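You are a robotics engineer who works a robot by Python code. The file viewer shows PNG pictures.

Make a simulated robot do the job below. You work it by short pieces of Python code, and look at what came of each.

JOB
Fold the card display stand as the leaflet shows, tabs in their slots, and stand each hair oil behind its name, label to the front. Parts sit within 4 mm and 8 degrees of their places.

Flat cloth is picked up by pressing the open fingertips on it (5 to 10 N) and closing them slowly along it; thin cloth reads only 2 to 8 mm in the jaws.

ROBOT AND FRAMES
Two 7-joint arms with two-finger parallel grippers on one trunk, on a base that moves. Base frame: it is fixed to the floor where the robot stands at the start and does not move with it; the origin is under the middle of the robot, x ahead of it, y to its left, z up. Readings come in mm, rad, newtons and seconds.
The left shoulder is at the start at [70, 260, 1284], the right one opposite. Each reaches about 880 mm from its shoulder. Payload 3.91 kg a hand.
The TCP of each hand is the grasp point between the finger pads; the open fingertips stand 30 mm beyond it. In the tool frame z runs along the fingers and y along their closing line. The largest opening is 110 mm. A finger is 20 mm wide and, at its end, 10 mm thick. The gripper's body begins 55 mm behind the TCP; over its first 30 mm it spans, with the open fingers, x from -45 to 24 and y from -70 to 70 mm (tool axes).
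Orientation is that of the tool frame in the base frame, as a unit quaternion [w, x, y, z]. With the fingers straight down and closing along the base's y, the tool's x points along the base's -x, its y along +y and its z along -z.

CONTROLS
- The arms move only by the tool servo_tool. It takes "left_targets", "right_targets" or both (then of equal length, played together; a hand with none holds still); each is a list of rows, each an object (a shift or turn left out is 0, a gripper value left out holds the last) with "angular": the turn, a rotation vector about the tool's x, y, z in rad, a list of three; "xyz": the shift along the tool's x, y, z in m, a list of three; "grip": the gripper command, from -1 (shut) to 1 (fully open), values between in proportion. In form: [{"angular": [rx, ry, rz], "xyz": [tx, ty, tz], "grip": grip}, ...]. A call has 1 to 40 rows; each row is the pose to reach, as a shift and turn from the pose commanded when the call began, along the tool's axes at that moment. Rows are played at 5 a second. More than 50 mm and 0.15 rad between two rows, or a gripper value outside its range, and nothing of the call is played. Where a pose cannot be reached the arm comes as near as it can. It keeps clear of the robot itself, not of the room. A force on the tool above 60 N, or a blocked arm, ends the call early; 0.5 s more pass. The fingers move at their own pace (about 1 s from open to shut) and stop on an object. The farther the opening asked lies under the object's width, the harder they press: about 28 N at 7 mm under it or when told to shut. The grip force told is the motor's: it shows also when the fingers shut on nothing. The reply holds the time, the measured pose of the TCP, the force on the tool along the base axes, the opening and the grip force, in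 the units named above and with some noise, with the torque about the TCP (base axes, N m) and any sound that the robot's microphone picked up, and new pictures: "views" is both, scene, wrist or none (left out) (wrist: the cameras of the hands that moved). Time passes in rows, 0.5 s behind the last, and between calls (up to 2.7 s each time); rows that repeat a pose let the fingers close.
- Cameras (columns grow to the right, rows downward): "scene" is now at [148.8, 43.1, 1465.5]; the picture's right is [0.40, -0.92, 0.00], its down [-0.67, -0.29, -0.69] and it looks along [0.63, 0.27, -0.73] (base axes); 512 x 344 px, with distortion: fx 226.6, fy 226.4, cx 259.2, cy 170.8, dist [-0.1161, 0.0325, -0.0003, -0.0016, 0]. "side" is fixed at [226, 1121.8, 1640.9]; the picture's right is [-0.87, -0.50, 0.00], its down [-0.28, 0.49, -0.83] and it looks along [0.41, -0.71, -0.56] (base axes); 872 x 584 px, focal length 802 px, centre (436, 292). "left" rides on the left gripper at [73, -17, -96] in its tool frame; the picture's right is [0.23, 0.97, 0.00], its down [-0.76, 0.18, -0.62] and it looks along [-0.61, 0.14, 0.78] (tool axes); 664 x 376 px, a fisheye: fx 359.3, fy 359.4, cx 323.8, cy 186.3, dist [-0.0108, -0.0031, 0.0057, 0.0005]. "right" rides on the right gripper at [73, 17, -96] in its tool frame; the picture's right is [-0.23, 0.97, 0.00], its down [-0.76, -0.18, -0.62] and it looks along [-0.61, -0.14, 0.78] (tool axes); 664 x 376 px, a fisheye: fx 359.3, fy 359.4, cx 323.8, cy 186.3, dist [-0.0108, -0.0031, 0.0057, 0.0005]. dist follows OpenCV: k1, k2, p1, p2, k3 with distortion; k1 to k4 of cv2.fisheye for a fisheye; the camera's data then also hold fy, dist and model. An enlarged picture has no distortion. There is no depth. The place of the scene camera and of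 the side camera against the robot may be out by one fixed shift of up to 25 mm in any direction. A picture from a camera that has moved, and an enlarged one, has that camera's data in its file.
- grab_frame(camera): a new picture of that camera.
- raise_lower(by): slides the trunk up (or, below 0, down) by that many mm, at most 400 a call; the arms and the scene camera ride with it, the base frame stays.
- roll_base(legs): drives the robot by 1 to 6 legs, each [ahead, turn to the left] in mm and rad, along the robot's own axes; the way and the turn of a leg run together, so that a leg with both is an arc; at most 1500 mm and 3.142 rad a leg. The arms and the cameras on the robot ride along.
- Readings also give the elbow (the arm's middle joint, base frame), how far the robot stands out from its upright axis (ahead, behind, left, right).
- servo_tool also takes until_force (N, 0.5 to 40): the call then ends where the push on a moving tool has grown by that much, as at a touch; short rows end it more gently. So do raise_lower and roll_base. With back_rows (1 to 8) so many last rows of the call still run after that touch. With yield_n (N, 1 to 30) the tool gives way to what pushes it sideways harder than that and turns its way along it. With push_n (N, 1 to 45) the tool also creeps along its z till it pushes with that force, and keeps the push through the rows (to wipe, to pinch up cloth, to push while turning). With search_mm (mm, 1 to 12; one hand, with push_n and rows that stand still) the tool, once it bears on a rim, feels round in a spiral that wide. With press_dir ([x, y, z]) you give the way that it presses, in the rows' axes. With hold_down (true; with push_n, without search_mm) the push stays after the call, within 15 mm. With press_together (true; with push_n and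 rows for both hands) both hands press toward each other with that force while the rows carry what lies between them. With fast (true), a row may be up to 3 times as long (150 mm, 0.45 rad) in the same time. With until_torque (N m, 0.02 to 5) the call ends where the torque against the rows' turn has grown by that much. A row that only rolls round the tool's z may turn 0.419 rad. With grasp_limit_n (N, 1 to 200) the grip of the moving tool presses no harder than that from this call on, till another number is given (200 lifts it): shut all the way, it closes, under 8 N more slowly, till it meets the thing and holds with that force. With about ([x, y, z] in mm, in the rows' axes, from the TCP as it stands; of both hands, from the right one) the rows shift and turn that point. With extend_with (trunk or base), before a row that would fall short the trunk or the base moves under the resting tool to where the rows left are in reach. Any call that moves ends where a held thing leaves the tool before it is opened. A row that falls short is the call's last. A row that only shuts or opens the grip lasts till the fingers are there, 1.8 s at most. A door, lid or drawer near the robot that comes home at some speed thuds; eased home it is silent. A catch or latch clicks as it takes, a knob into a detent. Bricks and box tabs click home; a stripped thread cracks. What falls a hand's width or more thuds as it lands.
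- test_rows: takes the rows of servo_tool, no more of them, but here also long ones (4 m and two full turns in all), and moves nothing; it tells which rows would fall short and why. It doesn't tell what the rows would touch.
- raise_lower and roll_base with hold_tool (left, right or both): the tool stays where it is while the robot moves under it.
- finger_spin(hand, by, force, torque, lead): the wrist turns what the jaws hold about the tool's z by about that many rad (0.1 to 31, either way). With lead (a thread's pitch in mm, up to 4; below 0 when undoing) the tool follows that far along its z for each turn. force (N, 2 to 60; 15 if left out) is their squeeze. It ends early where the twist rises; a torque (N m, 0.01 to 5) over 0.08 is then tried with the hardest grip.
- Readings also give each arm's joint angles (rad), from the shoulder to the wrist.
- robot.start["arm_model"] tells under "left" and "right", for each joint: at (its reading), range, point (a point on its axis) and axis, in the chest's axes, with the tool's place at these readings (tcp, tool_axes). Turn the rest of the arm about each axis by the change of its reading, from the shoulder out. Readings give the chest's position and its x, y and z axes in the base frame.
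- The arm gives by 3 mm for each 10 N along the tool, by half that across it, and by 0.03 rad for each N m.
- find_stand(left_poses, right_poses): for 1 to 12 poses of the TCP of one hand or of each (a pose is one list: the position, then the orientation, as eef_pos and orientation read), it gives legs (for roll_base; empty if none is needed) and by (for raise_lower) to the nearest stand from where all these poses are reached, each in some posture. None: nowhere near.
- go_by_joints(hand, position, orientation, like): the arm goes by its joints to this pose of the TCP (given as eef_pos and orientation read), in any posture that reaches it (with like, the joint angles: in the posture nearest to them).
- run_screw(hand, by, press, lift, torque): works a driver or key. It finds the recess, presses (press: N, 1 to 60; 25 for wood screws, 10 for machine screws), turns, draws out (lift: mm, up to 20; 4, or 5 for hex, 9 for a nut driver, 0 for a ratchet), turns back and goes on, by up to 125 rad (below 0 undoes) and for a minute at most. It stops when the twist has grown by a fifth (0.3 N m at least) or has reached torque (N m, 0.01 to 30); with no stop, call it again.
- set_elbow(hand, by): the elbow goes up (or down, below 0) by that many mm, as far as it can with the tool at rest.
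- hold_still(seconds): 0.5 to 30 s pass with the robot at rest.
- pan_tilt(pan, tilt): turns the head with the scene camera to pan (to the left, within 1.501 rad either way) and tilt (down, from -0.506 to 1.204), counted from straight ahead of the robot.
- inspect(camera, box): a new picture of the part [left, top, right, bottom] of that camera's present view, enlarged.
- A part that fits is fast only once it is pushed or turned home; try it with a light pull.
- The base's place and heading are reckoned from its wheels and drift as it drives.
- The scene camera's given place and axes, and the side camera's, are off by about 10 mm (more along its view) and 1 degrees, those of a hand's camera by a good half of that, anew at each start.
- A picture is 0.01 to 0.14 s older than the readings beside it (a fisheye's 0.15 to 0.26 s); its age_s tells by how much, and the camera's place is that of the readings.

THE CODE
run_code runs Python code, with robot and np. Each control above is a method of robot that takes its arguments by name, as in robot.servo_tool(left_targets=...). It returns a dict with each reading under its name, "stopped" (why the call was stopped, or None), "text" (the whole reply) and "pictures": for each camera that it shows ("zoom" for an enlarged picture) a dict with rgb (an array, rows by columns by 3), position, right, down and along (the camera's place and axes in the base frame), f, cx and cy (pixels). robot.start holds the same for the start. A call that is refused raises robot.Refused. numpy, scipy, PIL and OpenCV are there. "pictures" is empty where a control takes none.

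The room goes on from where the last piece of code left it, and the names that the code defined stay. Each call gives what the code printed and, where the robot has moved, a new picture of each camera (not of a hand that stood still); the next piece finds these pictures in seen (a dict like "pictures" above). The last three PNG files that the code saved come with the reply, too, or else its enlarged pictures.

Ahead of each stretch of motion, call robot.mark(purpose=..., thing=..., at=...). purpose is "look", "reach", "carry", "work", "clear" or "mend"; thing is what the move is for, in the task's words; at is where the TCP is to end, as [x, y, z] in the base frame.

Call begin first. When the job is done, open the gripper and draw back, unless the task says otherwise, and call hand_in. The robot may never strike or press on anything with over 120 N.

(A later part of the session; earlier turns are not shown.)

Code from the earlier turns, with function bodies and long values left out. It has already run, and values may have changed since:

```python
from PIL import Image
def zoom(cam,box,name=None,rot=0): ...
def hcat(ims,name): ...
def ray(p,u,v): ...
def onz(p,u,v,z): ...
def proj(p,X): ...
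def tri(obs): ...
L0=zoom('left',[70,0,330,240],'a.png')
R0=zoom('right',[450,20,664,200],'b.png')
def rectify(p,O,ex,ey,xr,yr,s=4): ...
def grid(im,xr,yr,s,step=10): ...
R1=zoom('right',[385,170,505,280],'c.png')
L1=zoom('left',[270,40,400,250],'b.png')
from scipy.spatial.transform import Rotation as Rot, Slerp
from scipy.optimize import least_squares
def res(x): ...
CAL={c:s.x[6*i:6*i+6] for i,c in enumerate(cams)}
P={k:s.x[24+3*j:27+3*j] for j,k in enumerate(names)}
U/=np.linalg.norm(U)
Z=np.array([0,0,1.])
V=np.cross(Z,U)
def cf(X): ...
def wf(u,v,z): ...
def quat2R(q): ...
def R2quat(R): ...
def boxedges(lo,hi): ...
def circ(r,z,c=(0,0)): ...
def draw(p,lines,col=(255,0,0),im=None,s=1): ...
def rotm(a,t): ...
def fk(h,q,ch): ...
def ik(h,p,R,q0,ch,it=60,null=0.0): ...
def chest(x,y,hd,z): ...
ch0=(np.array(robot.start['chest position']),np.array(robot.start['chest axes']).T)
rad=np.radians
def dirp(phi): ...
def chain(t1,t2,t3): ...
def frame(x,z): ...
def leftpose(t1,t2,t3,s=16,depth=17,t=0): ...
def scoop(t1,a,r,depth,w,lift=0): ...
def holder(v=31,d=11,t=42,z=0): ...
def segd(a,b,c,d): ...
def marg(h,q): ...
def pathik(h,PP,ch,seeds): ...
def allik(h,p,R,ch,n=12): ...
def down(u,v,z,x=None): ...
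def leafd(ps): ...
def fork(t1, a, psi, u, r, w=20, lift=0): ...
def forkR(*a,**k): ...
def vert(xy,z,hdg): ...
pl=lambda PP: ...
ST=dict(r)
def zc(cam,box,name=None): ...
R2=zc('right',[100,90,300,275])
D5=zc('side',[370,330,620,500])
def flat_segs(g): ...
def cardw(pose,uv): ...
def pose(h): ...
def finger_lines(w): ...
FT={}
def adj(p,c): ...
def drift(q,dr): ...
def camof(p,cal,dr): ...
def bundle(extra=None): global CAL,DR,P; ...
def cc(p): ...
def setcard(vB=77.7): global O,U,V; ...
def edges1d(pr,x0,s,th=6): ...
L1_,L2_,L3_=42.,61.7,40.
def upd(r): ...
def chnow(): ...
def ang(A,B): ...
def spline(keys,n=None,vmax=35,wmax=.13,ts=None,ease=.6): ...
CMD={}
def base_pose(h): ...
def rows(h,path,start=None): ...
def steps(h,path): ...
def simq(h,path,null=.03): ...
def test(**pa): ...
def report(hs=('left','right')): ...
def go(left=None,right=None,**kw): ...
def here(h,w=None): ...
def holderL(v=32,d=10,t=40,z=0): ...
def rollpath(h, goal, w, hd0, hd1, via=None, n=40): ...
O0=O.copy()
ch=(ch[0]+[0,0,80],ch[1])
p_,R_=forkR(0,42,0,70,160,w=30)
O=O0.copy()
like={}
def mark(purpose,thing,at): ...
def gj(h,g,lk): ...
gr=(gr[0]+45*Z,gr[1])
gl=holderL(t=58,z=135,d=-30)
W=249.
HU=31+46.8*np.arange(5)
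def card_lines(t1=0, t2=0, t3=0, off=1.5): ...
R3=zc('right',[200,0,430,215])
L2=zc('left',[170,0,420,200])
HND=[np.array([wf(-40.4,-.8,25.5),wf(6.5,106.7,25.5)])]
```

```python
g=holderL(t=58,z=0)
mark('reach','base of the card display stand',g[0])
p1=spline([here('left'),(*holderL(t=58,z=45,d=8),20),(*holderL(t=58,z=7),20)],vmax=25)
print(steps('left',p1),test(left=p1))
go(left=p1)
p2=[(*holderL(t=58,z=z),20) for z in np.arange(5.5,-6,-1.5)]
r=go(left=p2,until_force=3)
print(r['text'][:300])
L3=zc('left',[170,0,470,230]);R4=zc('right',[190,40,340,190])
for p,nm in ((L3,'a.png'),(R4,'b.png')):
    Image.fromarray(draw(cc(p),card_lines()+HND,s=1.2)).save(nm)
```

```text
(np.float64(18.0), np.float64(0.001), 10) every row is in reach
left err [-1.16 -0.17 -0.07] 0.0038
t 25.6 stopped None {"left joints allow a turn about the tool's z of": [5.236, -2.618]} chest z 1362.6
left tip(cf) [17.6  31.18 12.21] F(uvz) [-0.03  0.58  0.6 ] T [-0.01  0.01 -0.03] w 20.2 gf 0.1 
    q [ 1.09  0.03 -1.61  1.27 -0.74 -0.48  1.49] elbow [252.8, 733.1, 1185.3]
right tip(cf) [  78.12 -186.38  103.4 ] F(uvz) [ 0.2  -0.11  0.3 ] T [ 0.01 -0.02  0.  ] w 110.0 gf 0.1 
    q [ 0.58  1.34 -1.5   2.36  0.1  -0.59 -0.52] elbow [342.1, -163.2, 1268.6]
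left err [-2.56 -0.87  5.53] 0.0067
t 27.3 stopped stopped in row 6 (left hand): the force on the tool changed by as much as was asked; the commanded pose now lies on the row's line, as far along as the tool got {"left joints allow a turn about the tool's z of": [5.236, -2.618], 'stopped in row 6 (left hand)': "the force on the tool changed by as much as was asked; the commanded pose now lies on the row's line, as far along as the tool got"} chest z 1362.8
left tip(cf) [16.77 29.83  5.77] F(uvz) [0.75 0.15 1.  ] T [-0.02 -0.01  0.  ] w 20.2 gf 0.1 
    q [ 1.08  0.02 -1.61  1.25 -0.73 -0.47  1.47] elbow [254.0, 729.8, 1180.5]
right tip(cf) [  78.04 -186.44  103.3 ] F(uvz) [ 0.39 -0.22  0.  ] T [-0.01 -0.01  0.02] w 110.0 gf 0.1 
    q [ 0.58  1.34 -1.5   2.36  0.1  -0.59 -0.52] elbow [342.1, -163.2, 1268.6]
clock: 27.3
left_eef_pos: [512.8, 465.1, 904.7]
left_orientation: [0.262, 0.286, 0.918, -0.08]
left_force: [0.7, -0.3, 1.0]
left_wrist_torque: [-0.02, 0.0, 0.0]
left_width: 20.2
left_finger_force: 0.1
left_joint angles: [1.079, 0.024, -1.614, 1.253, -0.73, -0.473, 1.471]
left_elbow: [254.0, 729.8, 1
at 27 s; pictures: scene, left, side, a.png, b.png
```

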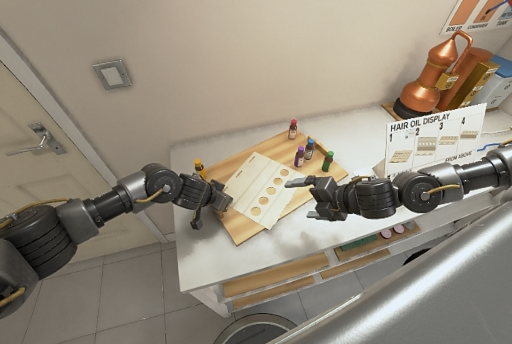

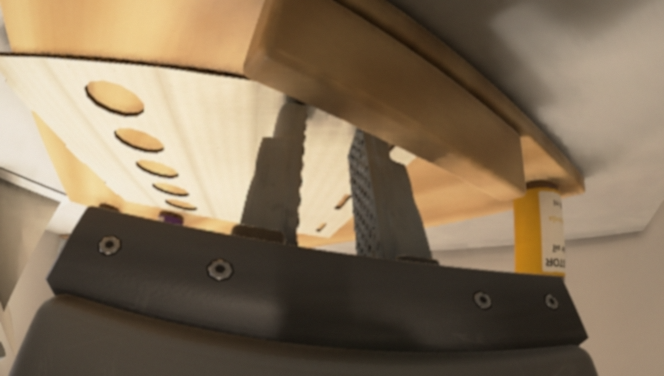

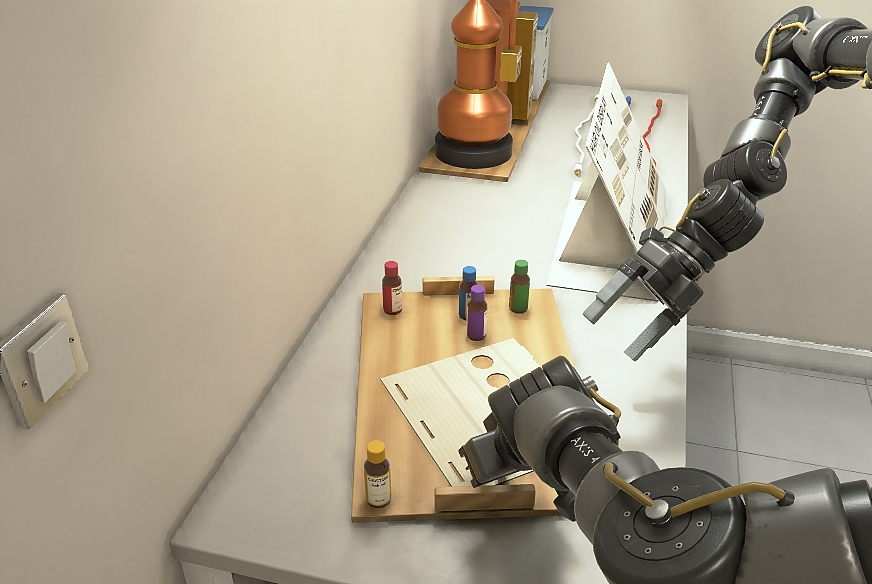

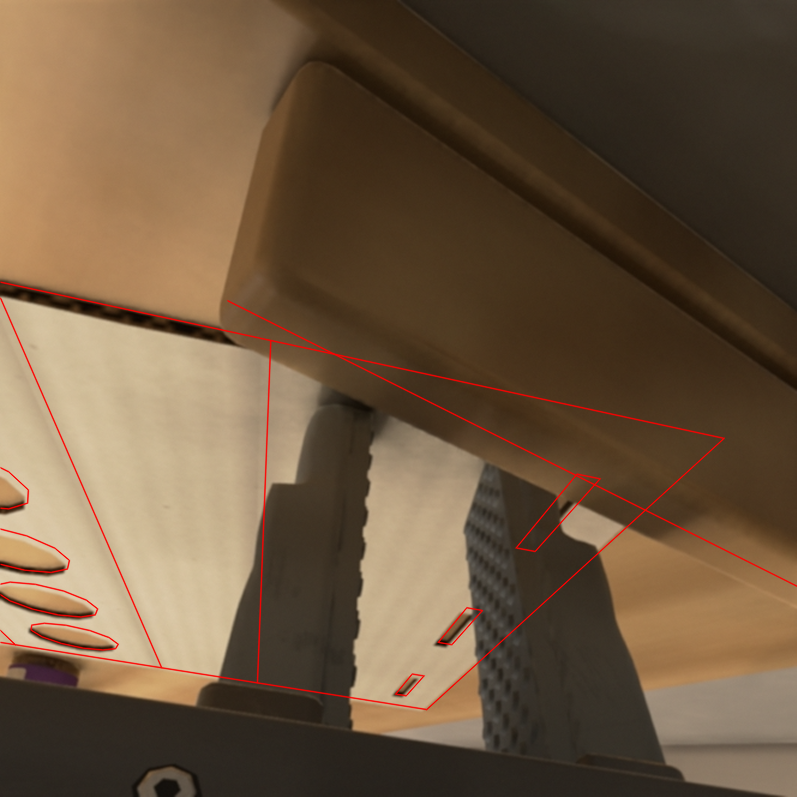

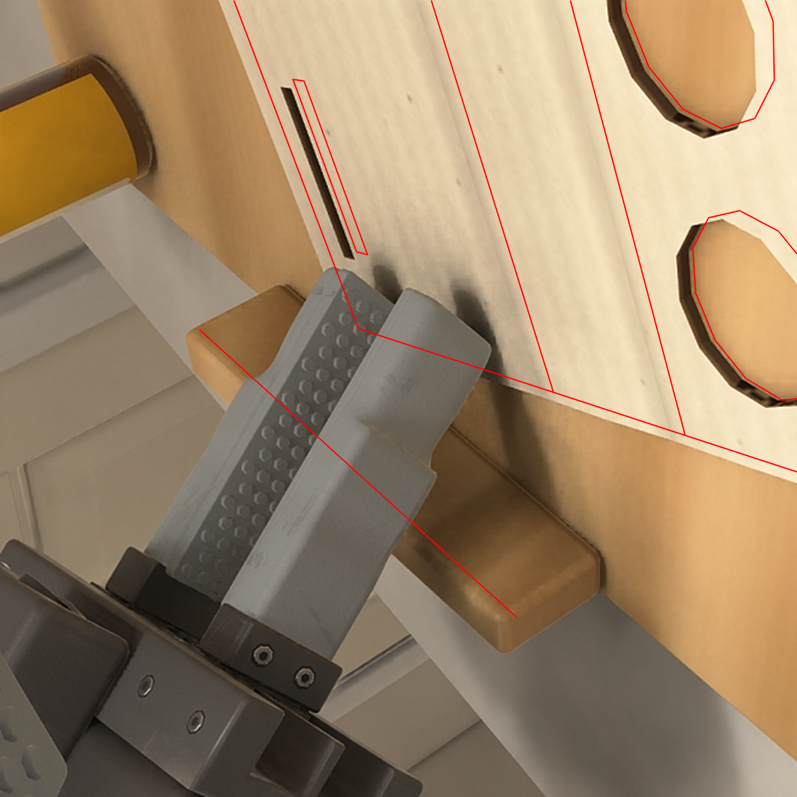

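```python
from scipy.ndimage import map_coordinates, gaussian_filter
def sample_segs(segs,step=2.):
    Ps=[];Ns=[]
    for a,b in segs:
        a=np.array(a,float);b=np.array(b,float);L=np.linalg.norm(b-a);d=(b-a)/L;n=max(1,int(L/step))
        for s in (np.arange(n)+.5)/n: Ps.append(a+(b-a)*s);Ns.append(d)
    return np.array(Ps),np.array(Ns)
def edgefit(q,Pm,Dm,to3,x0,sig,img=None,wins=(30,12,5),th=3.,mask=None):
    # Pm, Dm: model points and directions (bright side on the right of the direction); to3(x,pts)->world
    if img is None: img=q['rgb'][:,:,2].astype(float)
    img=gaussian_filter(img,1.);x=np.array(x0,float);H,Wd=img.shape
    Nm=np.zeros_like(Dm);Nm[:,0]=Dm[:,1];Nm[:,1]=-Dm[:,0]
    for win in wins:
        uv=proj(q,to3(x,Pm));t=proj(q,to3(x,Pm+.5*Dm))-uv;t/=np.linalg.norm(t,axis=1)[:,None];n=np.stack([t[:,1],-t[:,0]],1)
        n*=np.sign(((proj(q,to3(x,Pm+.5*Nm))-uv)*n).sum(1))[:,None]
        s=np.arange(-win,win+.01,.5);S=uv[:,None]+n[:,None]*s[None,:,None]
        pr=map_coordinates(img,[S[...,1],S[...,0]],order=1,mode='nearest');gr=np.gradient(pr,axis=1)*2
        k=gr.argmax(1);ok=(gr.max(1)>th)&(k>0)&(k<len(s)-1)&(uv[:,0]>3)&(uv[:,0]<Wd-4)&(uv[:,1]>3)&(uv[:,1]<H-4)
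        if mask is not None: ok&=mask(uv)
        tg=uv+n*s[k][:,None]
        f=lambda x:np.concatenate([((proj(q,to3(x,Pm[ok]))-tg[ok])*n[ok]).sum(1),(x-x0)/np.array(sig)])
        so=least_squares(f,x,loss='cauchy',f_scale=max(1,win/6),x_scale=np.array(sig,float));x=so.x
    r=f(x)[:-len(x)]
    return x,(int(ok.sum()),int((abs(r)<1.5).sum()),round(float(np.median(abs(r))),2))
def holesegs(vc):
    S=[]
    for c in HU:
        a=rad(np.arange(13)*30);Q=np.array([c,vc])+16.8*np.stack([np.cos(a),np.sin(a)],1);S+=[(Q[i],Q[i+1]) for i in range(12)]
    return S
def basesegs():
    S=[((0,0),(0,77.7)),((0,77.7),(W,77.7)),((W,77.7),(W,0))]
    for c in (40,124.5,209):
        Q=((c-19,59.5),(c+19,59.5),(c+19,64.2),(c-19,64.2),(c-19,59.5));S+=[(Q[i],Q[i+1]) for i in range(4)]
    return S
FLAT=basesegs()+holesegs(-72.9)+[((0,-125),(0,0)),((W,0),(W,-143.7)),((W,-143.7),(228,-143.7)),((190,-143.7),(144,-143.7)),((105,-143.7),(59,-143.7)),((21,-143.7),(0,-143.7))]
def curpose(): return np.array([*O,np.arctan2(U[1],U[0])])
def setpose(x):
    global O,U,V
    O=np.array(x[:3]);U=np.array([np.cos(x[3]),np.sin(x[3]),0]);V=np.cross(Z,U)
def fitflat(p,x0=None,segs=FLAT,**k):
    x0=curpose() if x0 is None else x0
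    x,info=edgefit(cc(p),*sample_segs(segs),cardw,x0,[10,10,10,.05],**k)
    print(p['cam'],'d(uvz)',cf(x[:3]),'yaw',round(np.degrees(x[3]-curpose()[3]),2),info);return x
for p in (L2,L3,R3,R2,D5): fitflat(p)
T,R=pose('left');q=cc(L3)
# finger step corner, in tool axes, on the plane of the finger's side
for uv in ((273,485),(296,485),(203,690),(596,546)):
    o,d=ray(q,uv[0]/1.2,uv[1]/1.2);o=R.T@(o-T);d=R.T@d;print(o+d*(10.5-o[0])/d[0])
```

```text
left d(uvz) [-0.2  -0.66  1.29] yaw -0.09 (574, 572, 0.03)
left d(uvz) [ 2.78 -1.12  0.65] yaw -0.1 (384, 349, 0.42)
right d(uvz) [-0.59  2.3   2.44] yaw -0.11 (378, 370, 0.46)
right d(uvz) [ 0.45 -0.14 -0.5 ] yaw 0.02 (549, 536, 0.08)
side d(uvz) [ 0.09 -0.44 -0.23] yaw 0.18 (740, 735, 0.05)
[ 10.5  -24.42  -5.41]
[ 10.5  -21.46  -4.29]
[ 10.5  -25.92 -43.9 ]
[10.5  21.45 -4.77]
at 27 s; pictures: none, as the robot has not moved
```

```python
L3b=zc('left',[220,50,440,270]);T,R=pose('left');q=cc(L3b)
print(R.T@(L3b['position']-T),R.T@(L3['position']-T))
xL=fitflat(L3b)
q['rgb']=(255*(q['rgb']/255.)**.6).astype(np.uint8)
im=draw(q,[T+l@R.T for l in finger_lines(20.2)],s=1.5);im=draw(q,cardw(xL,np.array(FLAT,float)),(0,255,0),im,1.5);Image.fromarray(im).save('a.png')
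xR=fitflat(R4);q=cc(R4);dd=xR[:3]-xL[:3]
im=draw(q,[dd+T+l@R.T for l in finger_lines(20.2)],s=1.5);im=draw(q,cardw(xR,np.array(FLAT,float)),(0,255,0),im,1.5);Image.fromarray(im).save('b.png')
```

```text
[ 70.61 -15.71 -94.68] [ 70.61 -15.71 -94.68]
left d(uvz) [ 3.09 -0.98  0.5 ] yaw -0.1 (218, 186, 0.34)
right d(uvz) [-0.33  2.32  2.25] yaw -0.29 (185, 177, 0.39)
at 27 s; pictures: a.png, b.png
```

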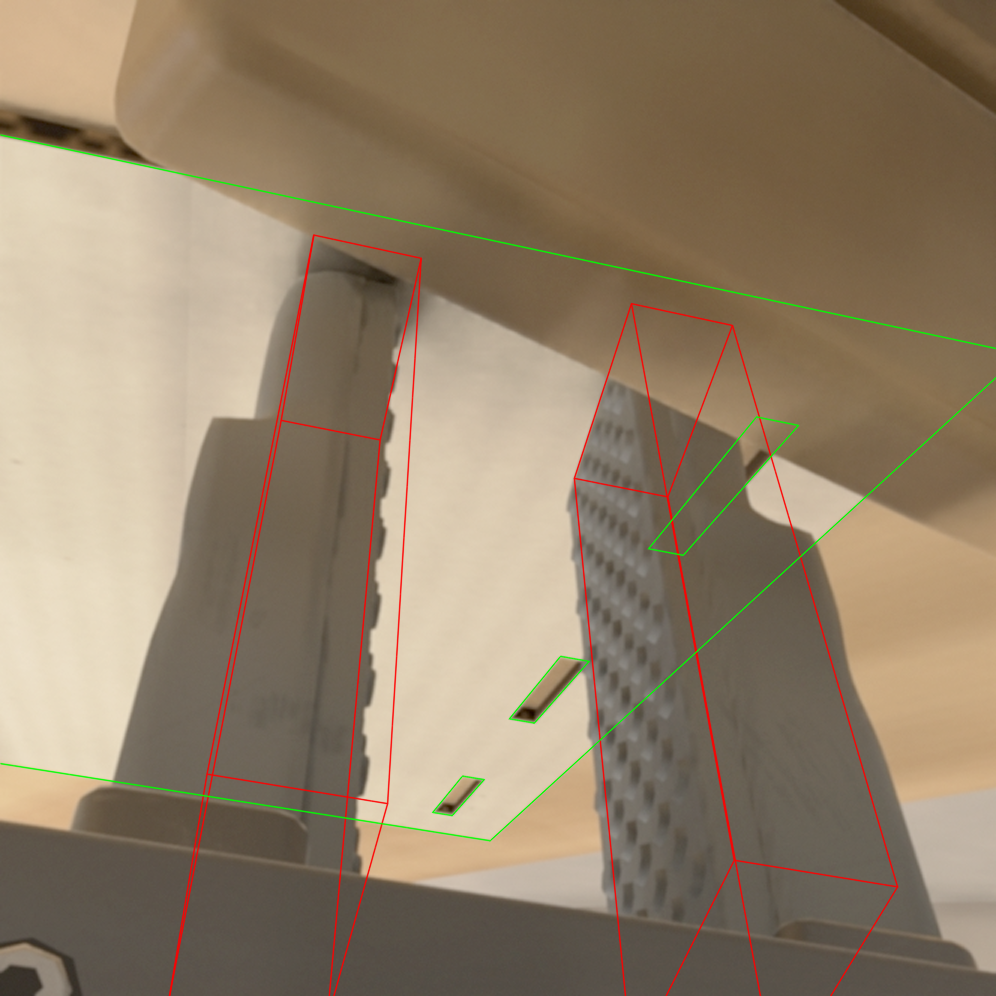

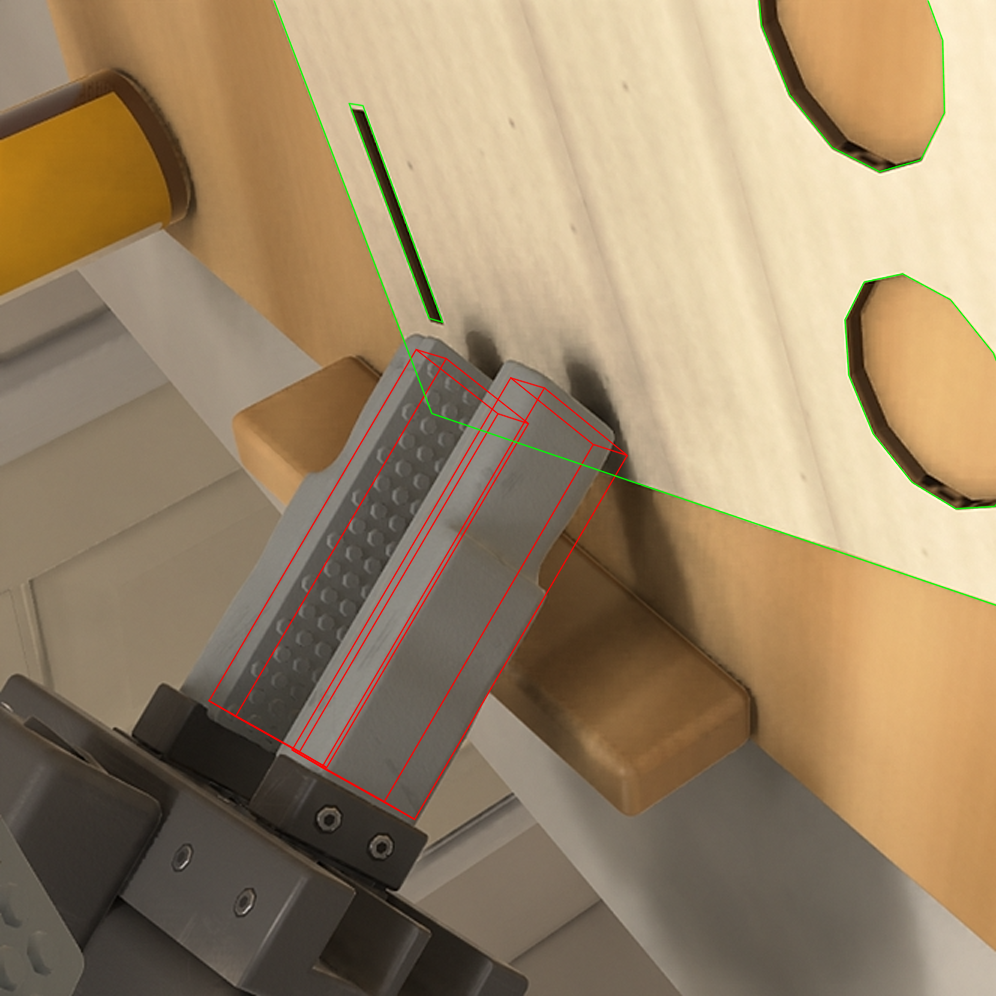

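```python
def tag(ps,T,R):
    for p in ps: p['T']=np.array(T,float);p['R']=R
tag((L0,L1),robot.start['left_eef_pos'],quat2R(robot.start['left_orientation']))
tag((R0,R1),robot.start['right_eef_pos'],quat2R(robot.start['right_orientation']))
tag((R2,),FT['right',0]['T'],FT['right',0]['R']);tag((R3,R4),*pose('right'));tag((L3,L3b),*pose('left'))
tag((L2,),gl[0]+[1.2,-.3,.43],gl[1])
NOM={'left':np.array([73,-17,-96.]),'right':np.array([73,17,-96.])}
for p in (L0,FT['left',0],L2,L3,R0,R2,R3):
    M=np.stack([p['right'],p['down'],p['along']],1)
    e=p['position']-p['T']-p['R']@NOM[p['cam']]
    print(p['cam'],'world',e,'tool',p['R'].T@e,'rot',np.degrees(Rot.from_matrix(p['R'].T@M).as_rotvec()))
```

```text
left world [ 0.71  0.1  -1.85] tool [-0.71  0.1   1.84] rot [-32.59 -25.92  73.74]
left world [-1.3   1.65 -1.2 ] tool [0.55 2.02 1.2 ] rot [-32.46 -25.82  73.73]
left world [-1.64  0.53 -1.13] tool [ 2.   -0.48  0.09] rot [-32.51 -25.53  73.68]
left world [ 2.97 -0.49  0.14] tool [-2.39  1.29  1.32] rot [-32.53 -25.86  73.66]
right world [ 2.17 -1.25  2.  ] tool [-2.17 -1.24 -2.  ] rot [-27.43 -34.54  98.69]
right world [0.51 0.5  0.45] tool [-0.67  0.26 -0.45] rot [-27.15 -34.45  98.79]
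right world [0.23 2.76 0.88] tool [-1.36 -2.27  1.21] rot [-27.31 -34.44  98.8 ]
at 27 s; pictures: none, as the robot has not moved
```

```python
ch1=(np.array([-23.1,351.8,1284.4]),np.array([[0.92,0.3919,-0.0001],[-0.3919,0.92,-0.0002],[0,0.0003,1.0]]).T)
ch2=(np.array([-22.4,352.6,1363.5]),chnow()[1])
print(chnow())
for p,q,ch in ((L0,robot.start['left_joint angles'],ch0),(FT['left',0],[-0.358,2.162,0.307,2.039,-1.204,0.436,2.32],ch1),(L3,ST['left_joint angles'],chnow()),(R0,robot.start['right_joint angles'],ch0),(R2,[2.239,-0.044,-1.513,2.079,-1.222,0.583,-2.464],ch1),(R4,ST['right_joint angles'],chnow())):
    T,R,ps,_=fk(p['cam'],q,ch)
    print(p['cam'],'tcp-fk',p['T']-T,np.degrees(Rot.from_matrix(R.T@p['R']).as_rotvec()),'cam-fk (tool)',R.T@(p['position']-T)-NOM[p['cam']])
for i in range(3):
    r=robot.grab_frame(camera='left');print(r['pictures']['left']['position'],[k for k in r if k!='pictures'])
```

```text
(array([ -22.2,  352.6, 1362.8]), array([[ 0.92, -0.39,  0.  ],
       [ 0.39,  0.92, -0.  ],
       [ 0.  ,  0.  ,  1.  ]]))
left tcp-fk [-0.16  0.55  0.05] [0.08 0.08 0.02] cam-fk (tool) [-0.68  0.81  1.67]
left tcp-fk [ 1.24  1.78 -0.48] [-0.11  0.01  0.03] cam-fk (tool) [-1.29  3.04  1.7 ]
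left tcp-fk [-2.59 -0.37 -1.41] [-0.09  0.1   0.09] cam-fk (tool) [-0.16 -0.53  1.4 ]
right tcp-fk [-0.3   1.52 -0.61] [ 0.01 -0.06  0.08] cam-fk (tool) [-1.79  0.4  -1.31]
right tcp-fk [ 0.99  1.94 -1.49] [-0.   -0.17  0.02] cam-fk (tool) [-2.07  1.69  1.25]
right tcp-fk [-1.23 -1.05  0.65] [-0.01 -0.   -0.07] cam-fk (tool) [-1.6  -1.57 -0.49]
[413.3 514.4 947.9] ['stopped', 'text', 'taken']
[413.3 514.4 947.9] ['stopped', 'text', 'taken']
[413.3 514.4 947.9] ['stopped', 'text', 'taken']
at 27 s; pictures: none, as the robot has not moved
```

```python
HE={}
for h in ('left','right'):
    p=FT[h,0];q=camof(p,CAL,DR);HE[h]=(p['R'].T@(q['position']-p['T']),p['R'].T@np.stack([q['right'],q['down'],q['along']],1),CAL[h][6]);print(h,HE[h][0])
def cc(p):
    h=p['cam']
    if h not in HE: return camof(p,CAL,DR)
    q=dict(p);q['position']=p['T']+p['R']@HE[h][0];q['right'],q['down'],q['along']=(p['R']@HE[h][1]).T
    q['f']=p['f']*(1+HE[h][2])
    if 'fy' in p: q['fy']=p['fy']*(1+HE[h][2])
    return drift(q,DR) if p.get('old') else q
def zc(cam,box,name=None):
    p=zoom(cam,[int(round(b)) for b in box],name);p['cam']=cam
    if cam in HE: p['T'],p['R']=base_pose(cam)
    return p
def est(h):
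    T,R,_,_=fk(h,ST[h+'_joint angles'],chnow());p,R2=pose(h)
    return (T+p)/2,Rot.from_matrix([R,R2]).mean().as_matrix()
def onpath(p,path):
    best=None
    for a,b in zip(path,path[1:]):
        e=b[0]-a[0];t=np.clip((p-a[0])@e/(e@e+1e-9),0,1);d=np.linalg.norm(a[0]+t*e-p)
        if best is None or d<best[0]: best=(d,a[0]+t*e,Slerp([0,1],Rot.from_matrix([a[1],b[1]]))(t).as_matrix())
    return best[1:]
def go(left=None,right=None,**kw):
    pa={h:p for h,p in (('left',left),('right',right)) if p is not None};st={h:base_pose(h) for h in pa}
    r=upd(robot.servo_tool(**{h+'_targets':rows(h,p) for h,p in pa.items()},**kw))
    for h,p in pa.items():
        if r['stopped']: CMD[h]=onpath(est(h)[0],[st[h]]+p) if 'push_n' not in kw else est(h)
        elif 'push_n' in kw:
            d=st[h][1]@np.array(kw['press_dir']) if 'press_dir' in kw else p[-1][1][:,2]
            CMD[h]=(p[-1][0]+d*((est(h)[0]-p[-1][0])@d),p[-1][1])
        else: CMD[h]=(p[-1][0],p[-1][1])
        print(h,'est-cmd(uvz)',np.array([U,V,Z])@(est(h)[0]-CMD[h][0]),round(ang(pose(h)[1],CMD[h][1]),4),'cmd tip',cf(CMD[h][0]+30*CMD[h][1][:,2]))
        if np.linalg.norm(est(h)[0]-CMD[h][0])>10: CMD[h]=est(h);print('  far from command')
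    print('t',r['clock'],'stopped',r['stopped'],{k:v for k,v in r.items() if k not in robot.start and 'joints allow' not in k and not k.startswith('stopped')},'chest z',ST['chest position'][2]);report()
    return r
CMD['left']=onpath(est('left')[0],p2);CMD['right']=(gr[0],gr[1])
tag((L3,L3b),*CMD['left']);tag((R3,R4),*CMD['right']);tag((L2,),*gl)
print('left lower edge',cf(CMD['left'][0]+CMD['left'][1]@[10,0,30]))
for p in (L0,L2,L3,L3b,R0,R2,R3,R4): fitflat(p)
q=cc(L3b);T,R=CMD['left'];q['rgb']=(255*(q['rgb']/255.)**.6).astype(np.uint8)
Image.fromarray(draw(q,[T+l@R.T for l in finger_lines(20.2)],s=1.2)).save('a.png')
```

```text
left [ 71.51 -18.22 -98.29]
right [ 67.47  20.43 -87.4 ]
left lower edge [10.   32.    1.23]
left d(uvz) [-3.14  0.22  0.87] yaw -0.02 (568, 567, 0.08)
left d(uvz) [0.75 0.5  1.76] yaw -0.28 (573, 570, 0.47)
left d(uvz) [1.5  1.18 0.35] yaw 0.23 (383, 348, 0.44)
left d(uvz) [1.53 1.27 0.23] yaw 0.19 (220, 186, 0.49)
right d(uvz) [-2.89 -0.29 -4.03] yaw -0.07 (503, 476, 0.43)
right d(uvz) [ 0.45 -0.14 -0.5 ] yaw 0.02 (549, 536, 0.08)
right d(uvz) [1.48 1.11 2.01] yaw -0.29 (377, 359, 0.42)
right d(uvz) [1.6  1.35 1.91] yaw -0.52 (185, 172, 0.45)
at 27 s; pictures: a.png
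```

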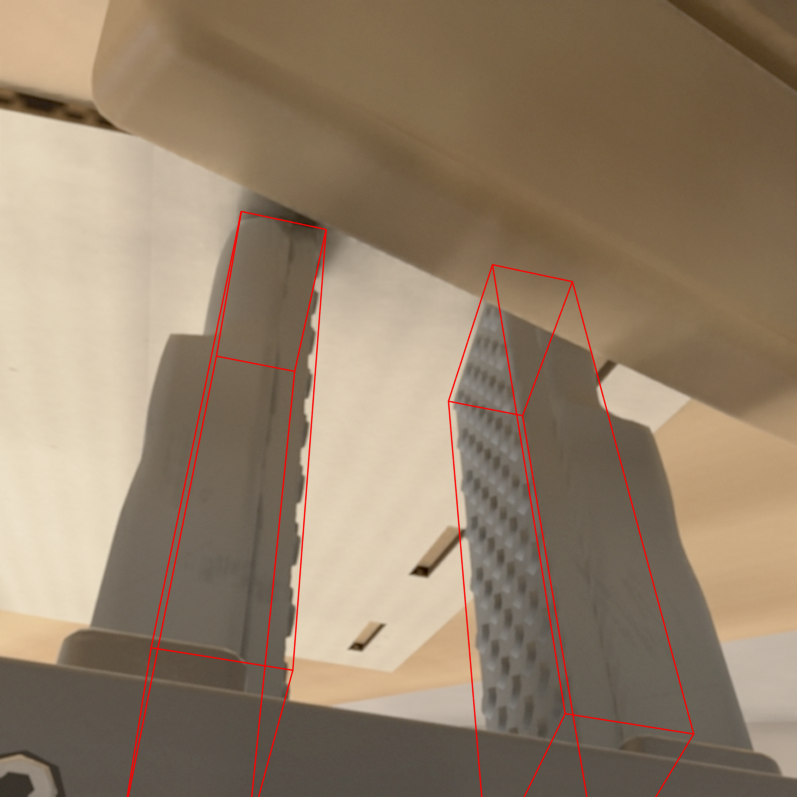

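```python
g=holderL(t=44,d=16,v=-3,z=1.2)
mark('work','card display stand',g[0])
p=[here('left',20)]*3+spline([here('left',20),(*g,20)],n=12)
p=[(a,b,None) for a,b,_ in p]
r=go(left=p,push_n=7,press_dir=[float(x) for x in CMD['left'][1].T@(-Z)])
xg=curpose();xg[:3]+=7.4*U-33.8*V+Z
L4=zc('left',[100,0,420,260]);R5=zc('right',[220,0,480,215]);D7=zc('side',[380,320,660,510])
for p,nm in ((L4,'a.png'),(R5,'b.png'),(D7,'c.png')):
    x=fitflat(p,xg);p['fit']=x;Image.fromarray(draw(cc(p),cardw(x,np.array(FLAT,float)),s=1.2)).save(nm)
```

```text
left est-cmd(uvz) [ 0.1  -1.95  0.  ] 0.0054 cmd tip [22.95 -3.    8.08]
t 30.6 stopped None {} chest z 1362.9
left tip(cf) [23.42 -5.16  8.84] F(uvz) [-0.72  0.35  4.6 ] T [-0.01 -0.07 -0.02] w 20.2 gf 0.0 
    q [ 0.96  0.12 -1.68  1.43 -0.32 -0.56  1.28] elbow [217.0, 752.4, 1142.3]
right tip(cf) [  77.99 -186.86  103.5 ] F(uvz) [-0.27 -0.67 -0.7 ] T [ 0.03 -0.01  0.03] w 110.0 gf 0.0 
    q [ 0.58  1.34 -1.5   2.36  0.1  -0.59 -0.52] elbow [342.1, -163.2, 1268.6]
left d(uvz) [  5.48 -28.69   1.61] yaw 2.75 (417, 298, 0.79)
right d(uvz) [  9.07 -25.99   1.52] yaw 2.56 (351, 333, 0.41)
side d(uvz) [  7.81 -27.59  -0.34] yaw 2.92 (649, 627, 0.06)
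at 31 s; pictures: scene, left, side, a.png, b.png, c.png
```

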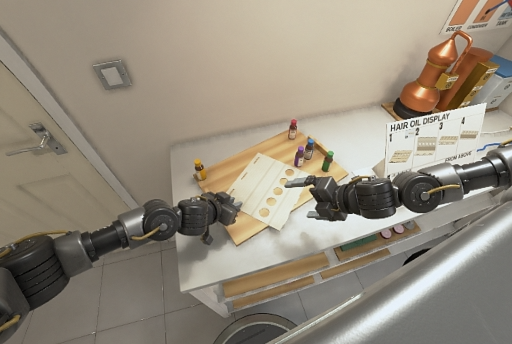

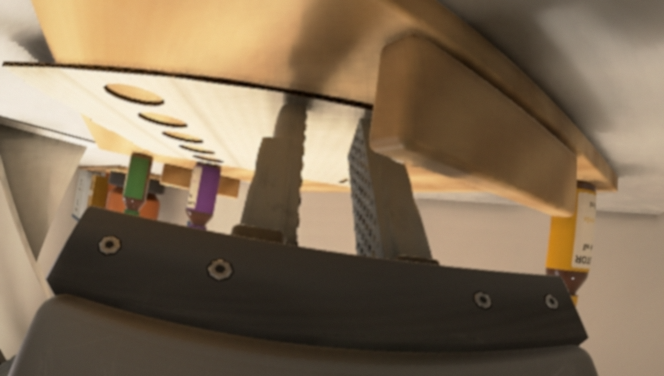

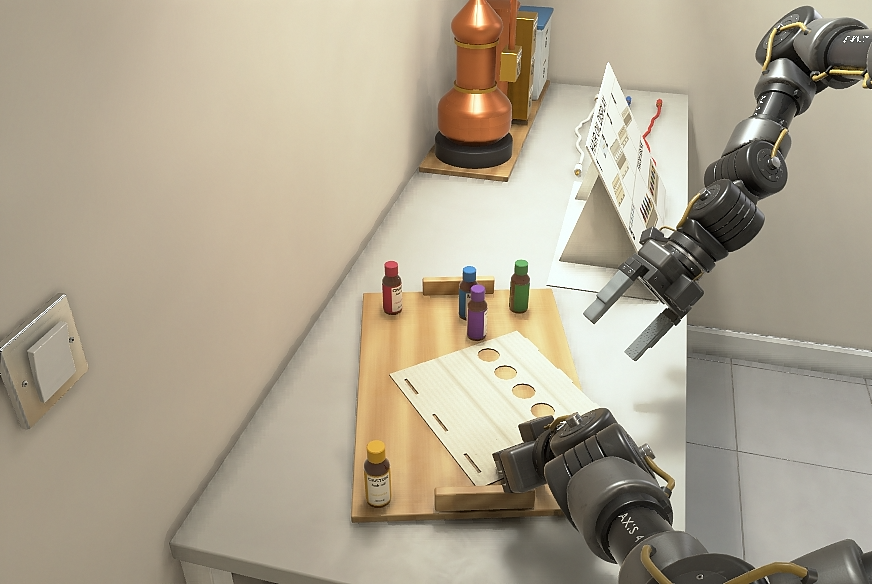

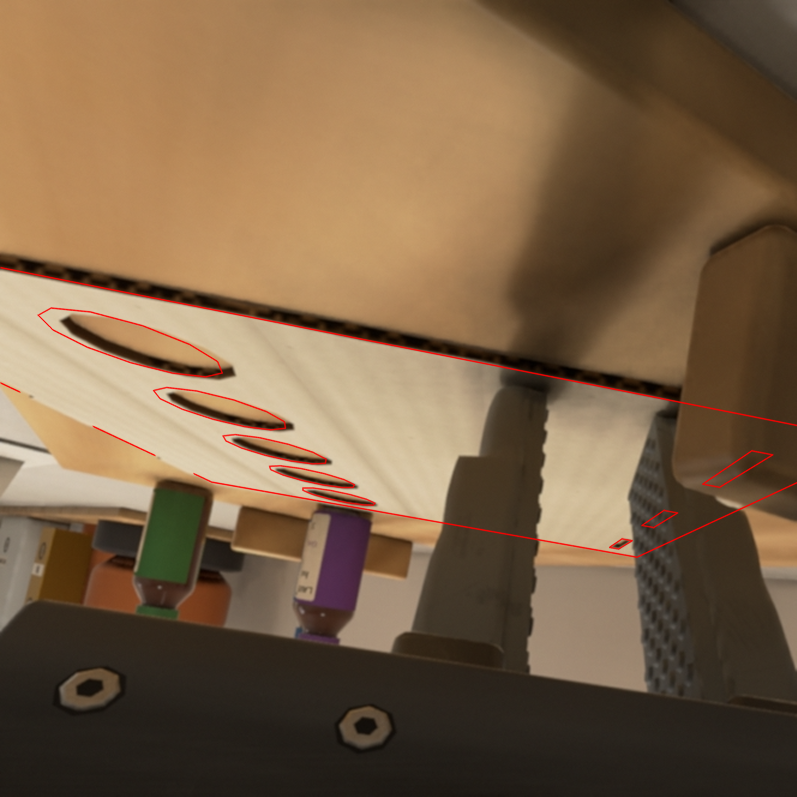

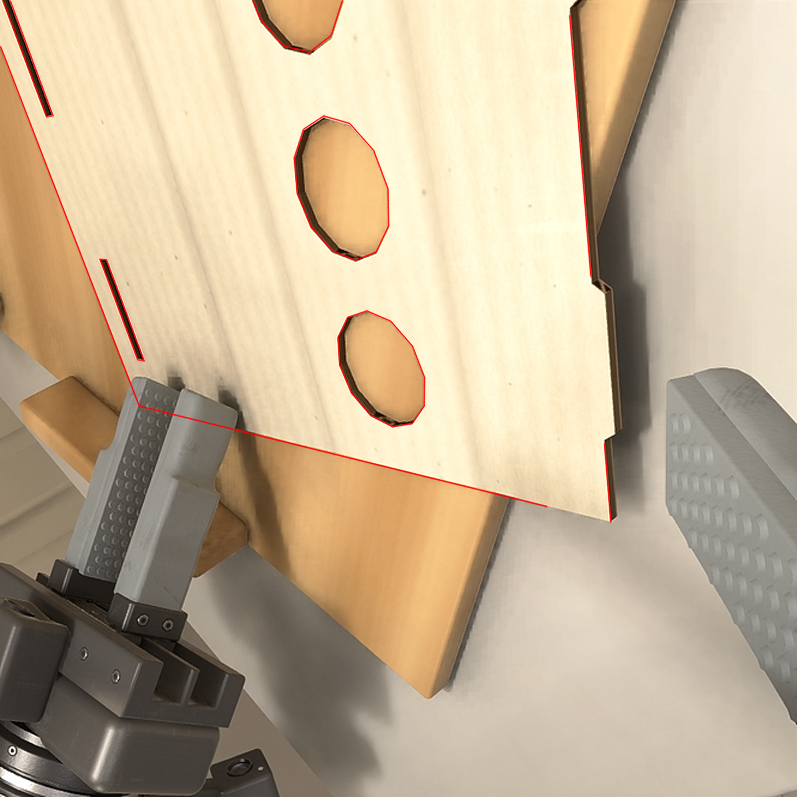

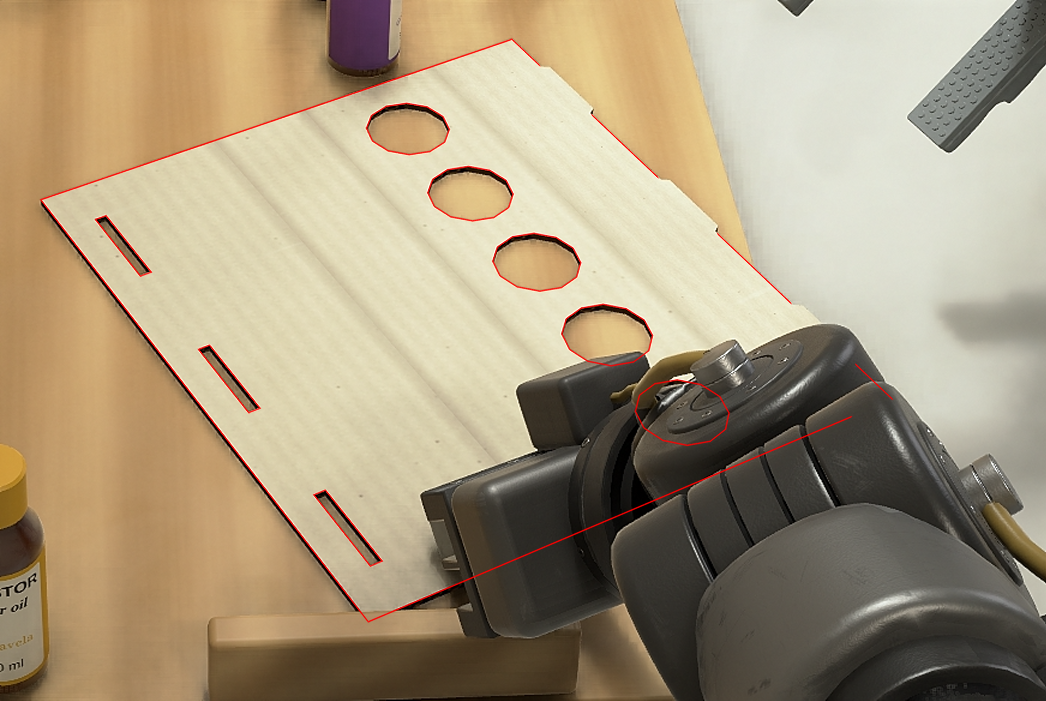

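```python
TRAYE=[wf(-0.47+1.4,-128.16+1.2,-2),wf(175.5+1.4,-204.67+1.2,-2)]
xn=R5['fit'].copy();xn[3]=curpose()[3]+rad(2.8);xn[2]=O[2]+1.2
setpose(xn)
e0,e1=cf(TRAYE[0]),cf(TRAYE[1]);print('tray edge v at u=50,80',[e0[1]+(u-e0[0])*(e1[1]-e0[1])/(e1[0]-e0[0]) for u in (50,80)],'purple',cf(P['pcap']))
fitflat(L4,wins=(8,5,4))
T,R=CMD['left'];le=cf(T+R@[10,0,30]);print('left edge',le)
sh=(9-le[0])*U+(32-le[1])*V
mark('mend','base of the card display stand',T+sh)
go(left=[(T+3*Z,R,None),(T+3.5*Z+.5*sh,R,None),(T+3*Z+sh,R,None),(T+1*Z+sh,R,None)])
mark('work','base of the card display stand',T+sh)
go(left=[(*CMD['left'],None)]*8,push_n=20,hold_down=True,press_dir=[float(x) for x in R.T@(-Z)])
L5=zc('left',[100,0,420,260]);R6=zc('right',[220,0,480,215])
for p,nm in ((L5,'a.png'),(R6,'b.png')):
    x=fitflat(p,wins=(10,5,4));p['fit']=x;Image.fromarray(draw(cc(p),cardw(x,np.array(FLAT,float)),s=1.2)).save(nm)
```

```text
tray edge v at u=50,80 [np.float64(-131.62088965973493), np.float64(-146.44711141194435)] purple [269.19 -83.7   84.38]
left d(uvz) [-3.38  0.81  0.57] yaw -0.58 (467, 354, 0.52)
left edge [ 8.05 22.62 -0.31]
left est-cmd(uvz) [ 0.94 -0.12 -0.97] 0.0035 cmd tip [15.94 31.66  7.88]
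t 31.6 stopped None {} chest z 1362.9
left tip(cf) [17.27 31.83  7.1 ] F(uvz) [ 0.48 -0.41  3.8 ] T [-0.01 -0.03  0.  ] w 20.2 gf 0.0 
    q [ 0.96  0.12 -1.67  1.41 -0.33 -0.54  1.27] elbow [217.7, 753.7, 1142.3]
right tip(cf) [  60.92 -163.6   102.5 ] F(uvz) [-0.81 -0.97  0.5 ] T [-0.01 -0.02  0.  ] w 110.0 gf 0.1 
    q [ 0.58  1.34 -1.5   2.36  0.1  -0.59 -0.52] elbow [342.1, -163.2, 1268.6]
left est-cmd(uvz) [ 0.83 -1.72  0.  ] 0.0222 cmd tip [15.94 31.66  6.21]
t 33.4 stopped None {'left_mean force': [-0.13, -0.1, 17.1], 'left_still pressing with': 20, 'right_mean force': [0.01, -0.11, -0.11]} chest z 1362.2
left tip(cf) [17.26 30.13  6.81] F(uvz) [-0.02 -1.3  19.4 ] T [ 0.   -0.31  0.01] w 20.2 gf 0.0 
    q [ 0.95  0.12 -1.67  1.4  -0.29 -0.52  1.25] elbow [216.2, 756.4, 1139.5]
right tip(cf) [  60.17 -164.2   102.01] F(uvz) [-0.14  0.03 -0.8 ] T [-0.01 -0.02 -0.01] w 110.0 gf 0.2 
    q [ 0.58  1.34 -1.5   2.36  0.1  -0.59 -0.52] elbow [342.1, -163.2, 1268.6]
left d(uvz) [-2.92  1.98 -0.77] yaw -0.67 (239, 139, 1.05)
right d(uvz) [ 0.69  1.73 -0.49] yaw -0.42 (351, 343, 0.5)
at 33 s; pictures: scene, left, side, a.png, b.png
```

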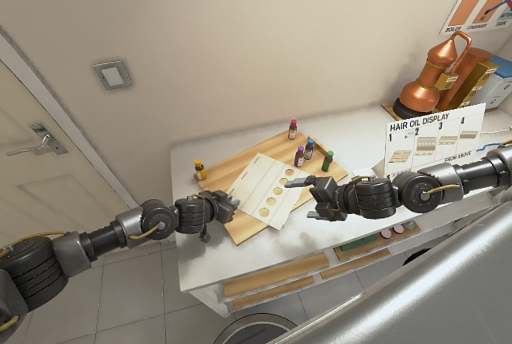

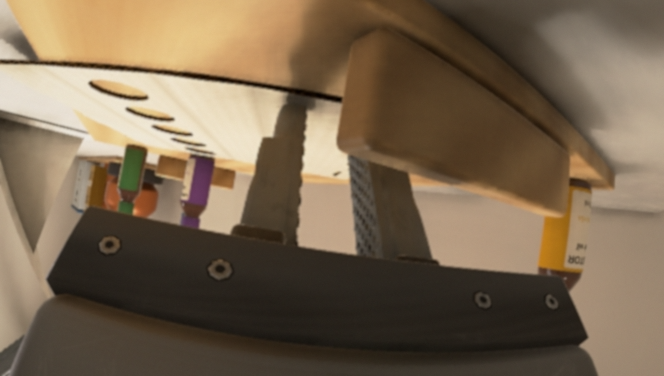

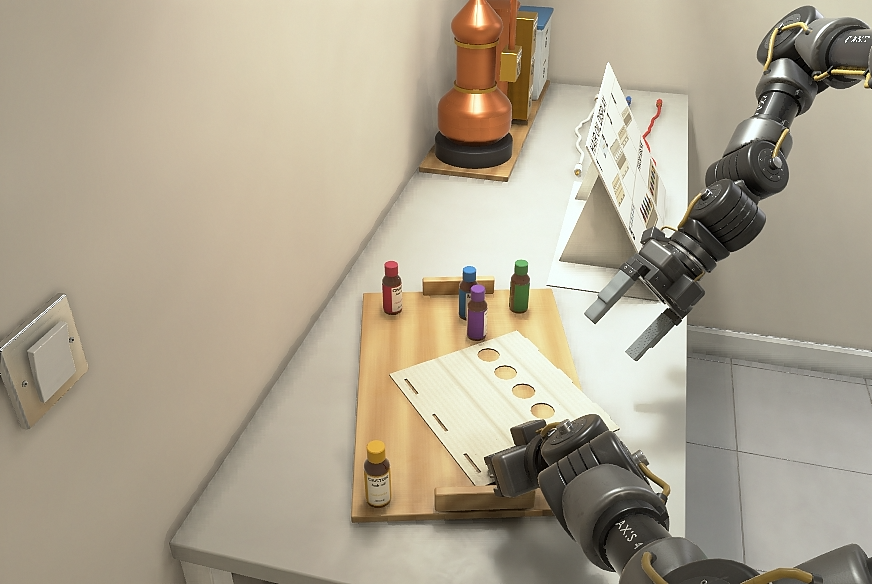

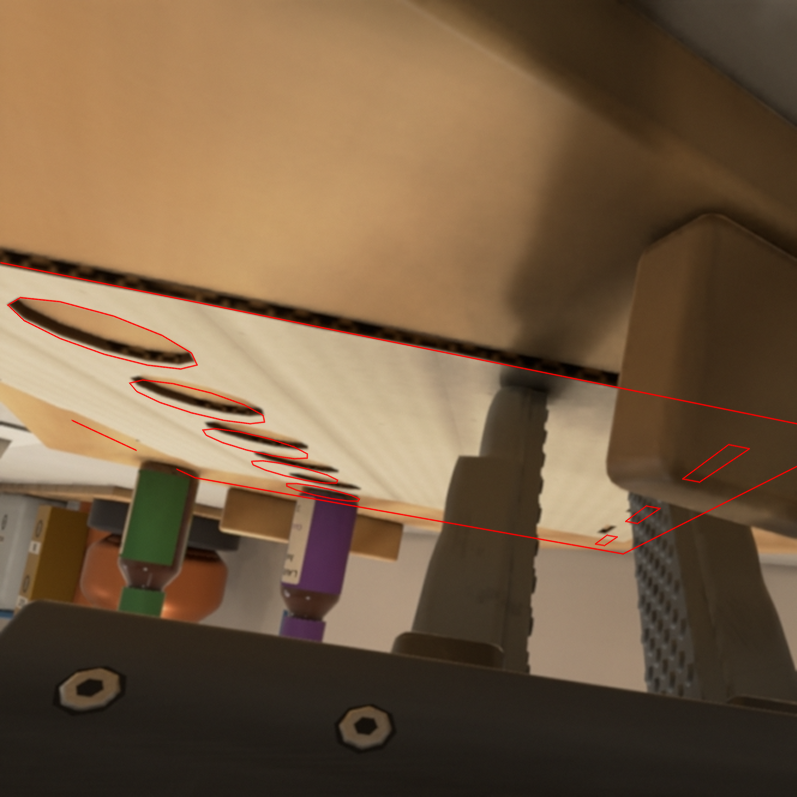

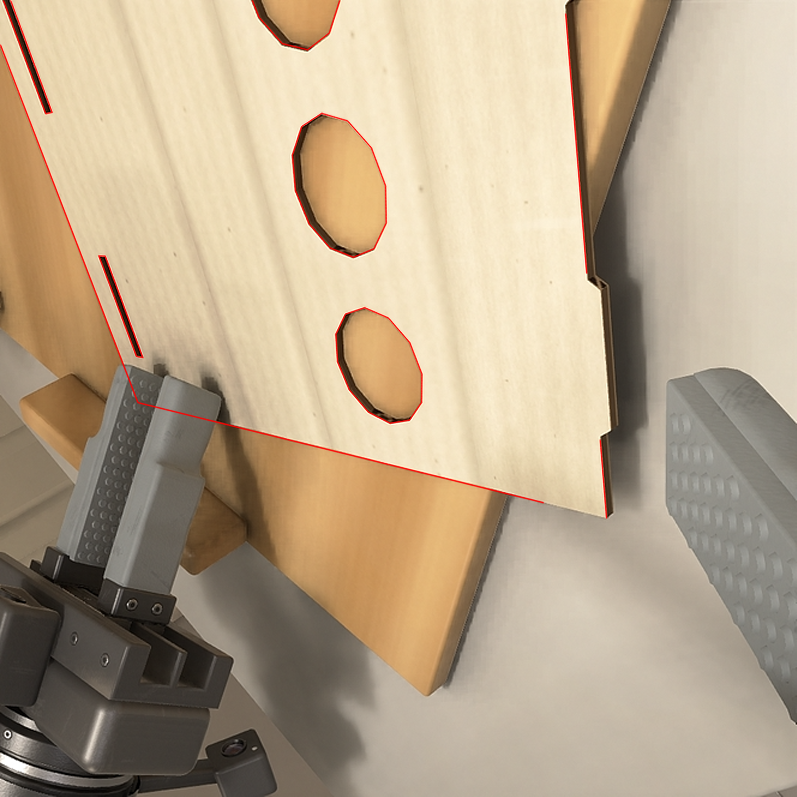

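```python
xn=R6['fit'].copy();xn[3]=curpose()[3]-rad(.2);xn[2]=O[2];setpose(xn)
def to6(x,uv):
    uv=np.array(uv,float);R=Rot.from_rotvec(x[3:6]).as_matrix()
    return O+x[:3]+(uv[...,:1]*U+uv[...,1:2]*V)@R.T
def fit6(p,segs=FLAT,x0=None,**k):
    x,info=edgefit(cc(p),*sample_segs(segs),to6,np.zeros(6) if x0 is None else x0,[10,10,10,.05,.05,.05],**k)
    Rr=Rot.from_rotvec(x[3:6]).as_matrix();T=O+Rr.T@(p['T']-O-x[:3]);R=Rr.T@p['R']
    print(info,'tool off',np.array([U,V,Z])@(T-p['T']),np.degrees(np.array([U,V,Z])@-x[3:6]));return T,R
L5['T'],L5['R']=est('left')
TLs=fit6(L5,wins=(14,8,5,4))
T,R=TLs
print('lower edges',cf(T+R@[10,-15,30]),cf(T+R@[10,15,30]),'tilt',np.degrees(np.arcsin(-R[2,2])))
for y in (-20,20):
    a=cf(T+R@[-10,y,30]);d=np.array([U,V,Z])@R[:,2];print('mandrel top',a-d*a[0]/d[0])
q=cc(R3);top=onz(q,712/1.5,921/1.5,O[2]-3+.8)
for th in (10,12,14): print(th,proj(q,top-th*Z)*1.5)
g=forkR(0,42,0,40,157,w=30,lift=4)
mark('reach','tab edge of the card display stand',g[0])
p=spline([here('right'),(*forkR(0,42,0,42,165,w=30,lift=35),35),(*g,30)],vmax=15)
print(steps('right',p),test(right=p))
go(right=p)
R7=zc('right',[200,0,450,230]);x=fitflat(R7)
T,R=CMD['right'];im=draw(cc(R7),cardw(x,np.array(FLAT,float)),s=1.4);Image.fromarray(draw(cc(R7),[T+l@R.T for l in finger_lines(ST['right_width'])],(0,255,0),im,1.4)).save('a.png')
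```

```text
(500, 464, 0.49) tool off [0.96 2.96 1.08] [ 0.19 -0.02  0.17]
lower edges [10.03 16.65  0.41] [11.31 46.62  0.5 ] tilt 42.642658046907066
mandrel top [ 0.   11.97 36.64]
mandrel top [ 0.   52.   38.33]
10 [[737.88 899.  ]]
12 [[742.98 894.67]]
14 [[748.06 890.35]]
(np.float64(12.2), np.float64(0.008), 10) every row is in reach
right est-cmd(uvz) [ 0.12  0.69 -0.91] 0.0061 cmd tip [  40.   -146.96   12.15]
t 36.5 stopped None {'left_still pressing with': 20} chest z 1362.2
left tip(cf) [16.41 28.66  6.85] F(uvz) [-0.2  -0.83 19.6 ] T [ 0.   -0.31 -0.03] w 20.2 gf 0.2 
    q [ 0.95  0.13 -1.67  1.4  -0.29 -0.52  1.25] elbow [216.2, 756.4, 1139.5]
right tip(cf) [  40.3  -145.47   11.31] F(uvz) [ 0.47 -0.18 -0.3 ] T [-0.02 -0.    0.01] w 31.1 gf 0.1 
    q [ 0.45  1.14 -1.52  2.12  0.24 -0.5  -0.68] elbow [350.0, -132.2, 1197.0]
right d(uvz) [-0.38 -1.   -1.35] yaw -0.33 (171, 167, 0.41)
at 37 s; pictures: scene, right, side, a.png
```

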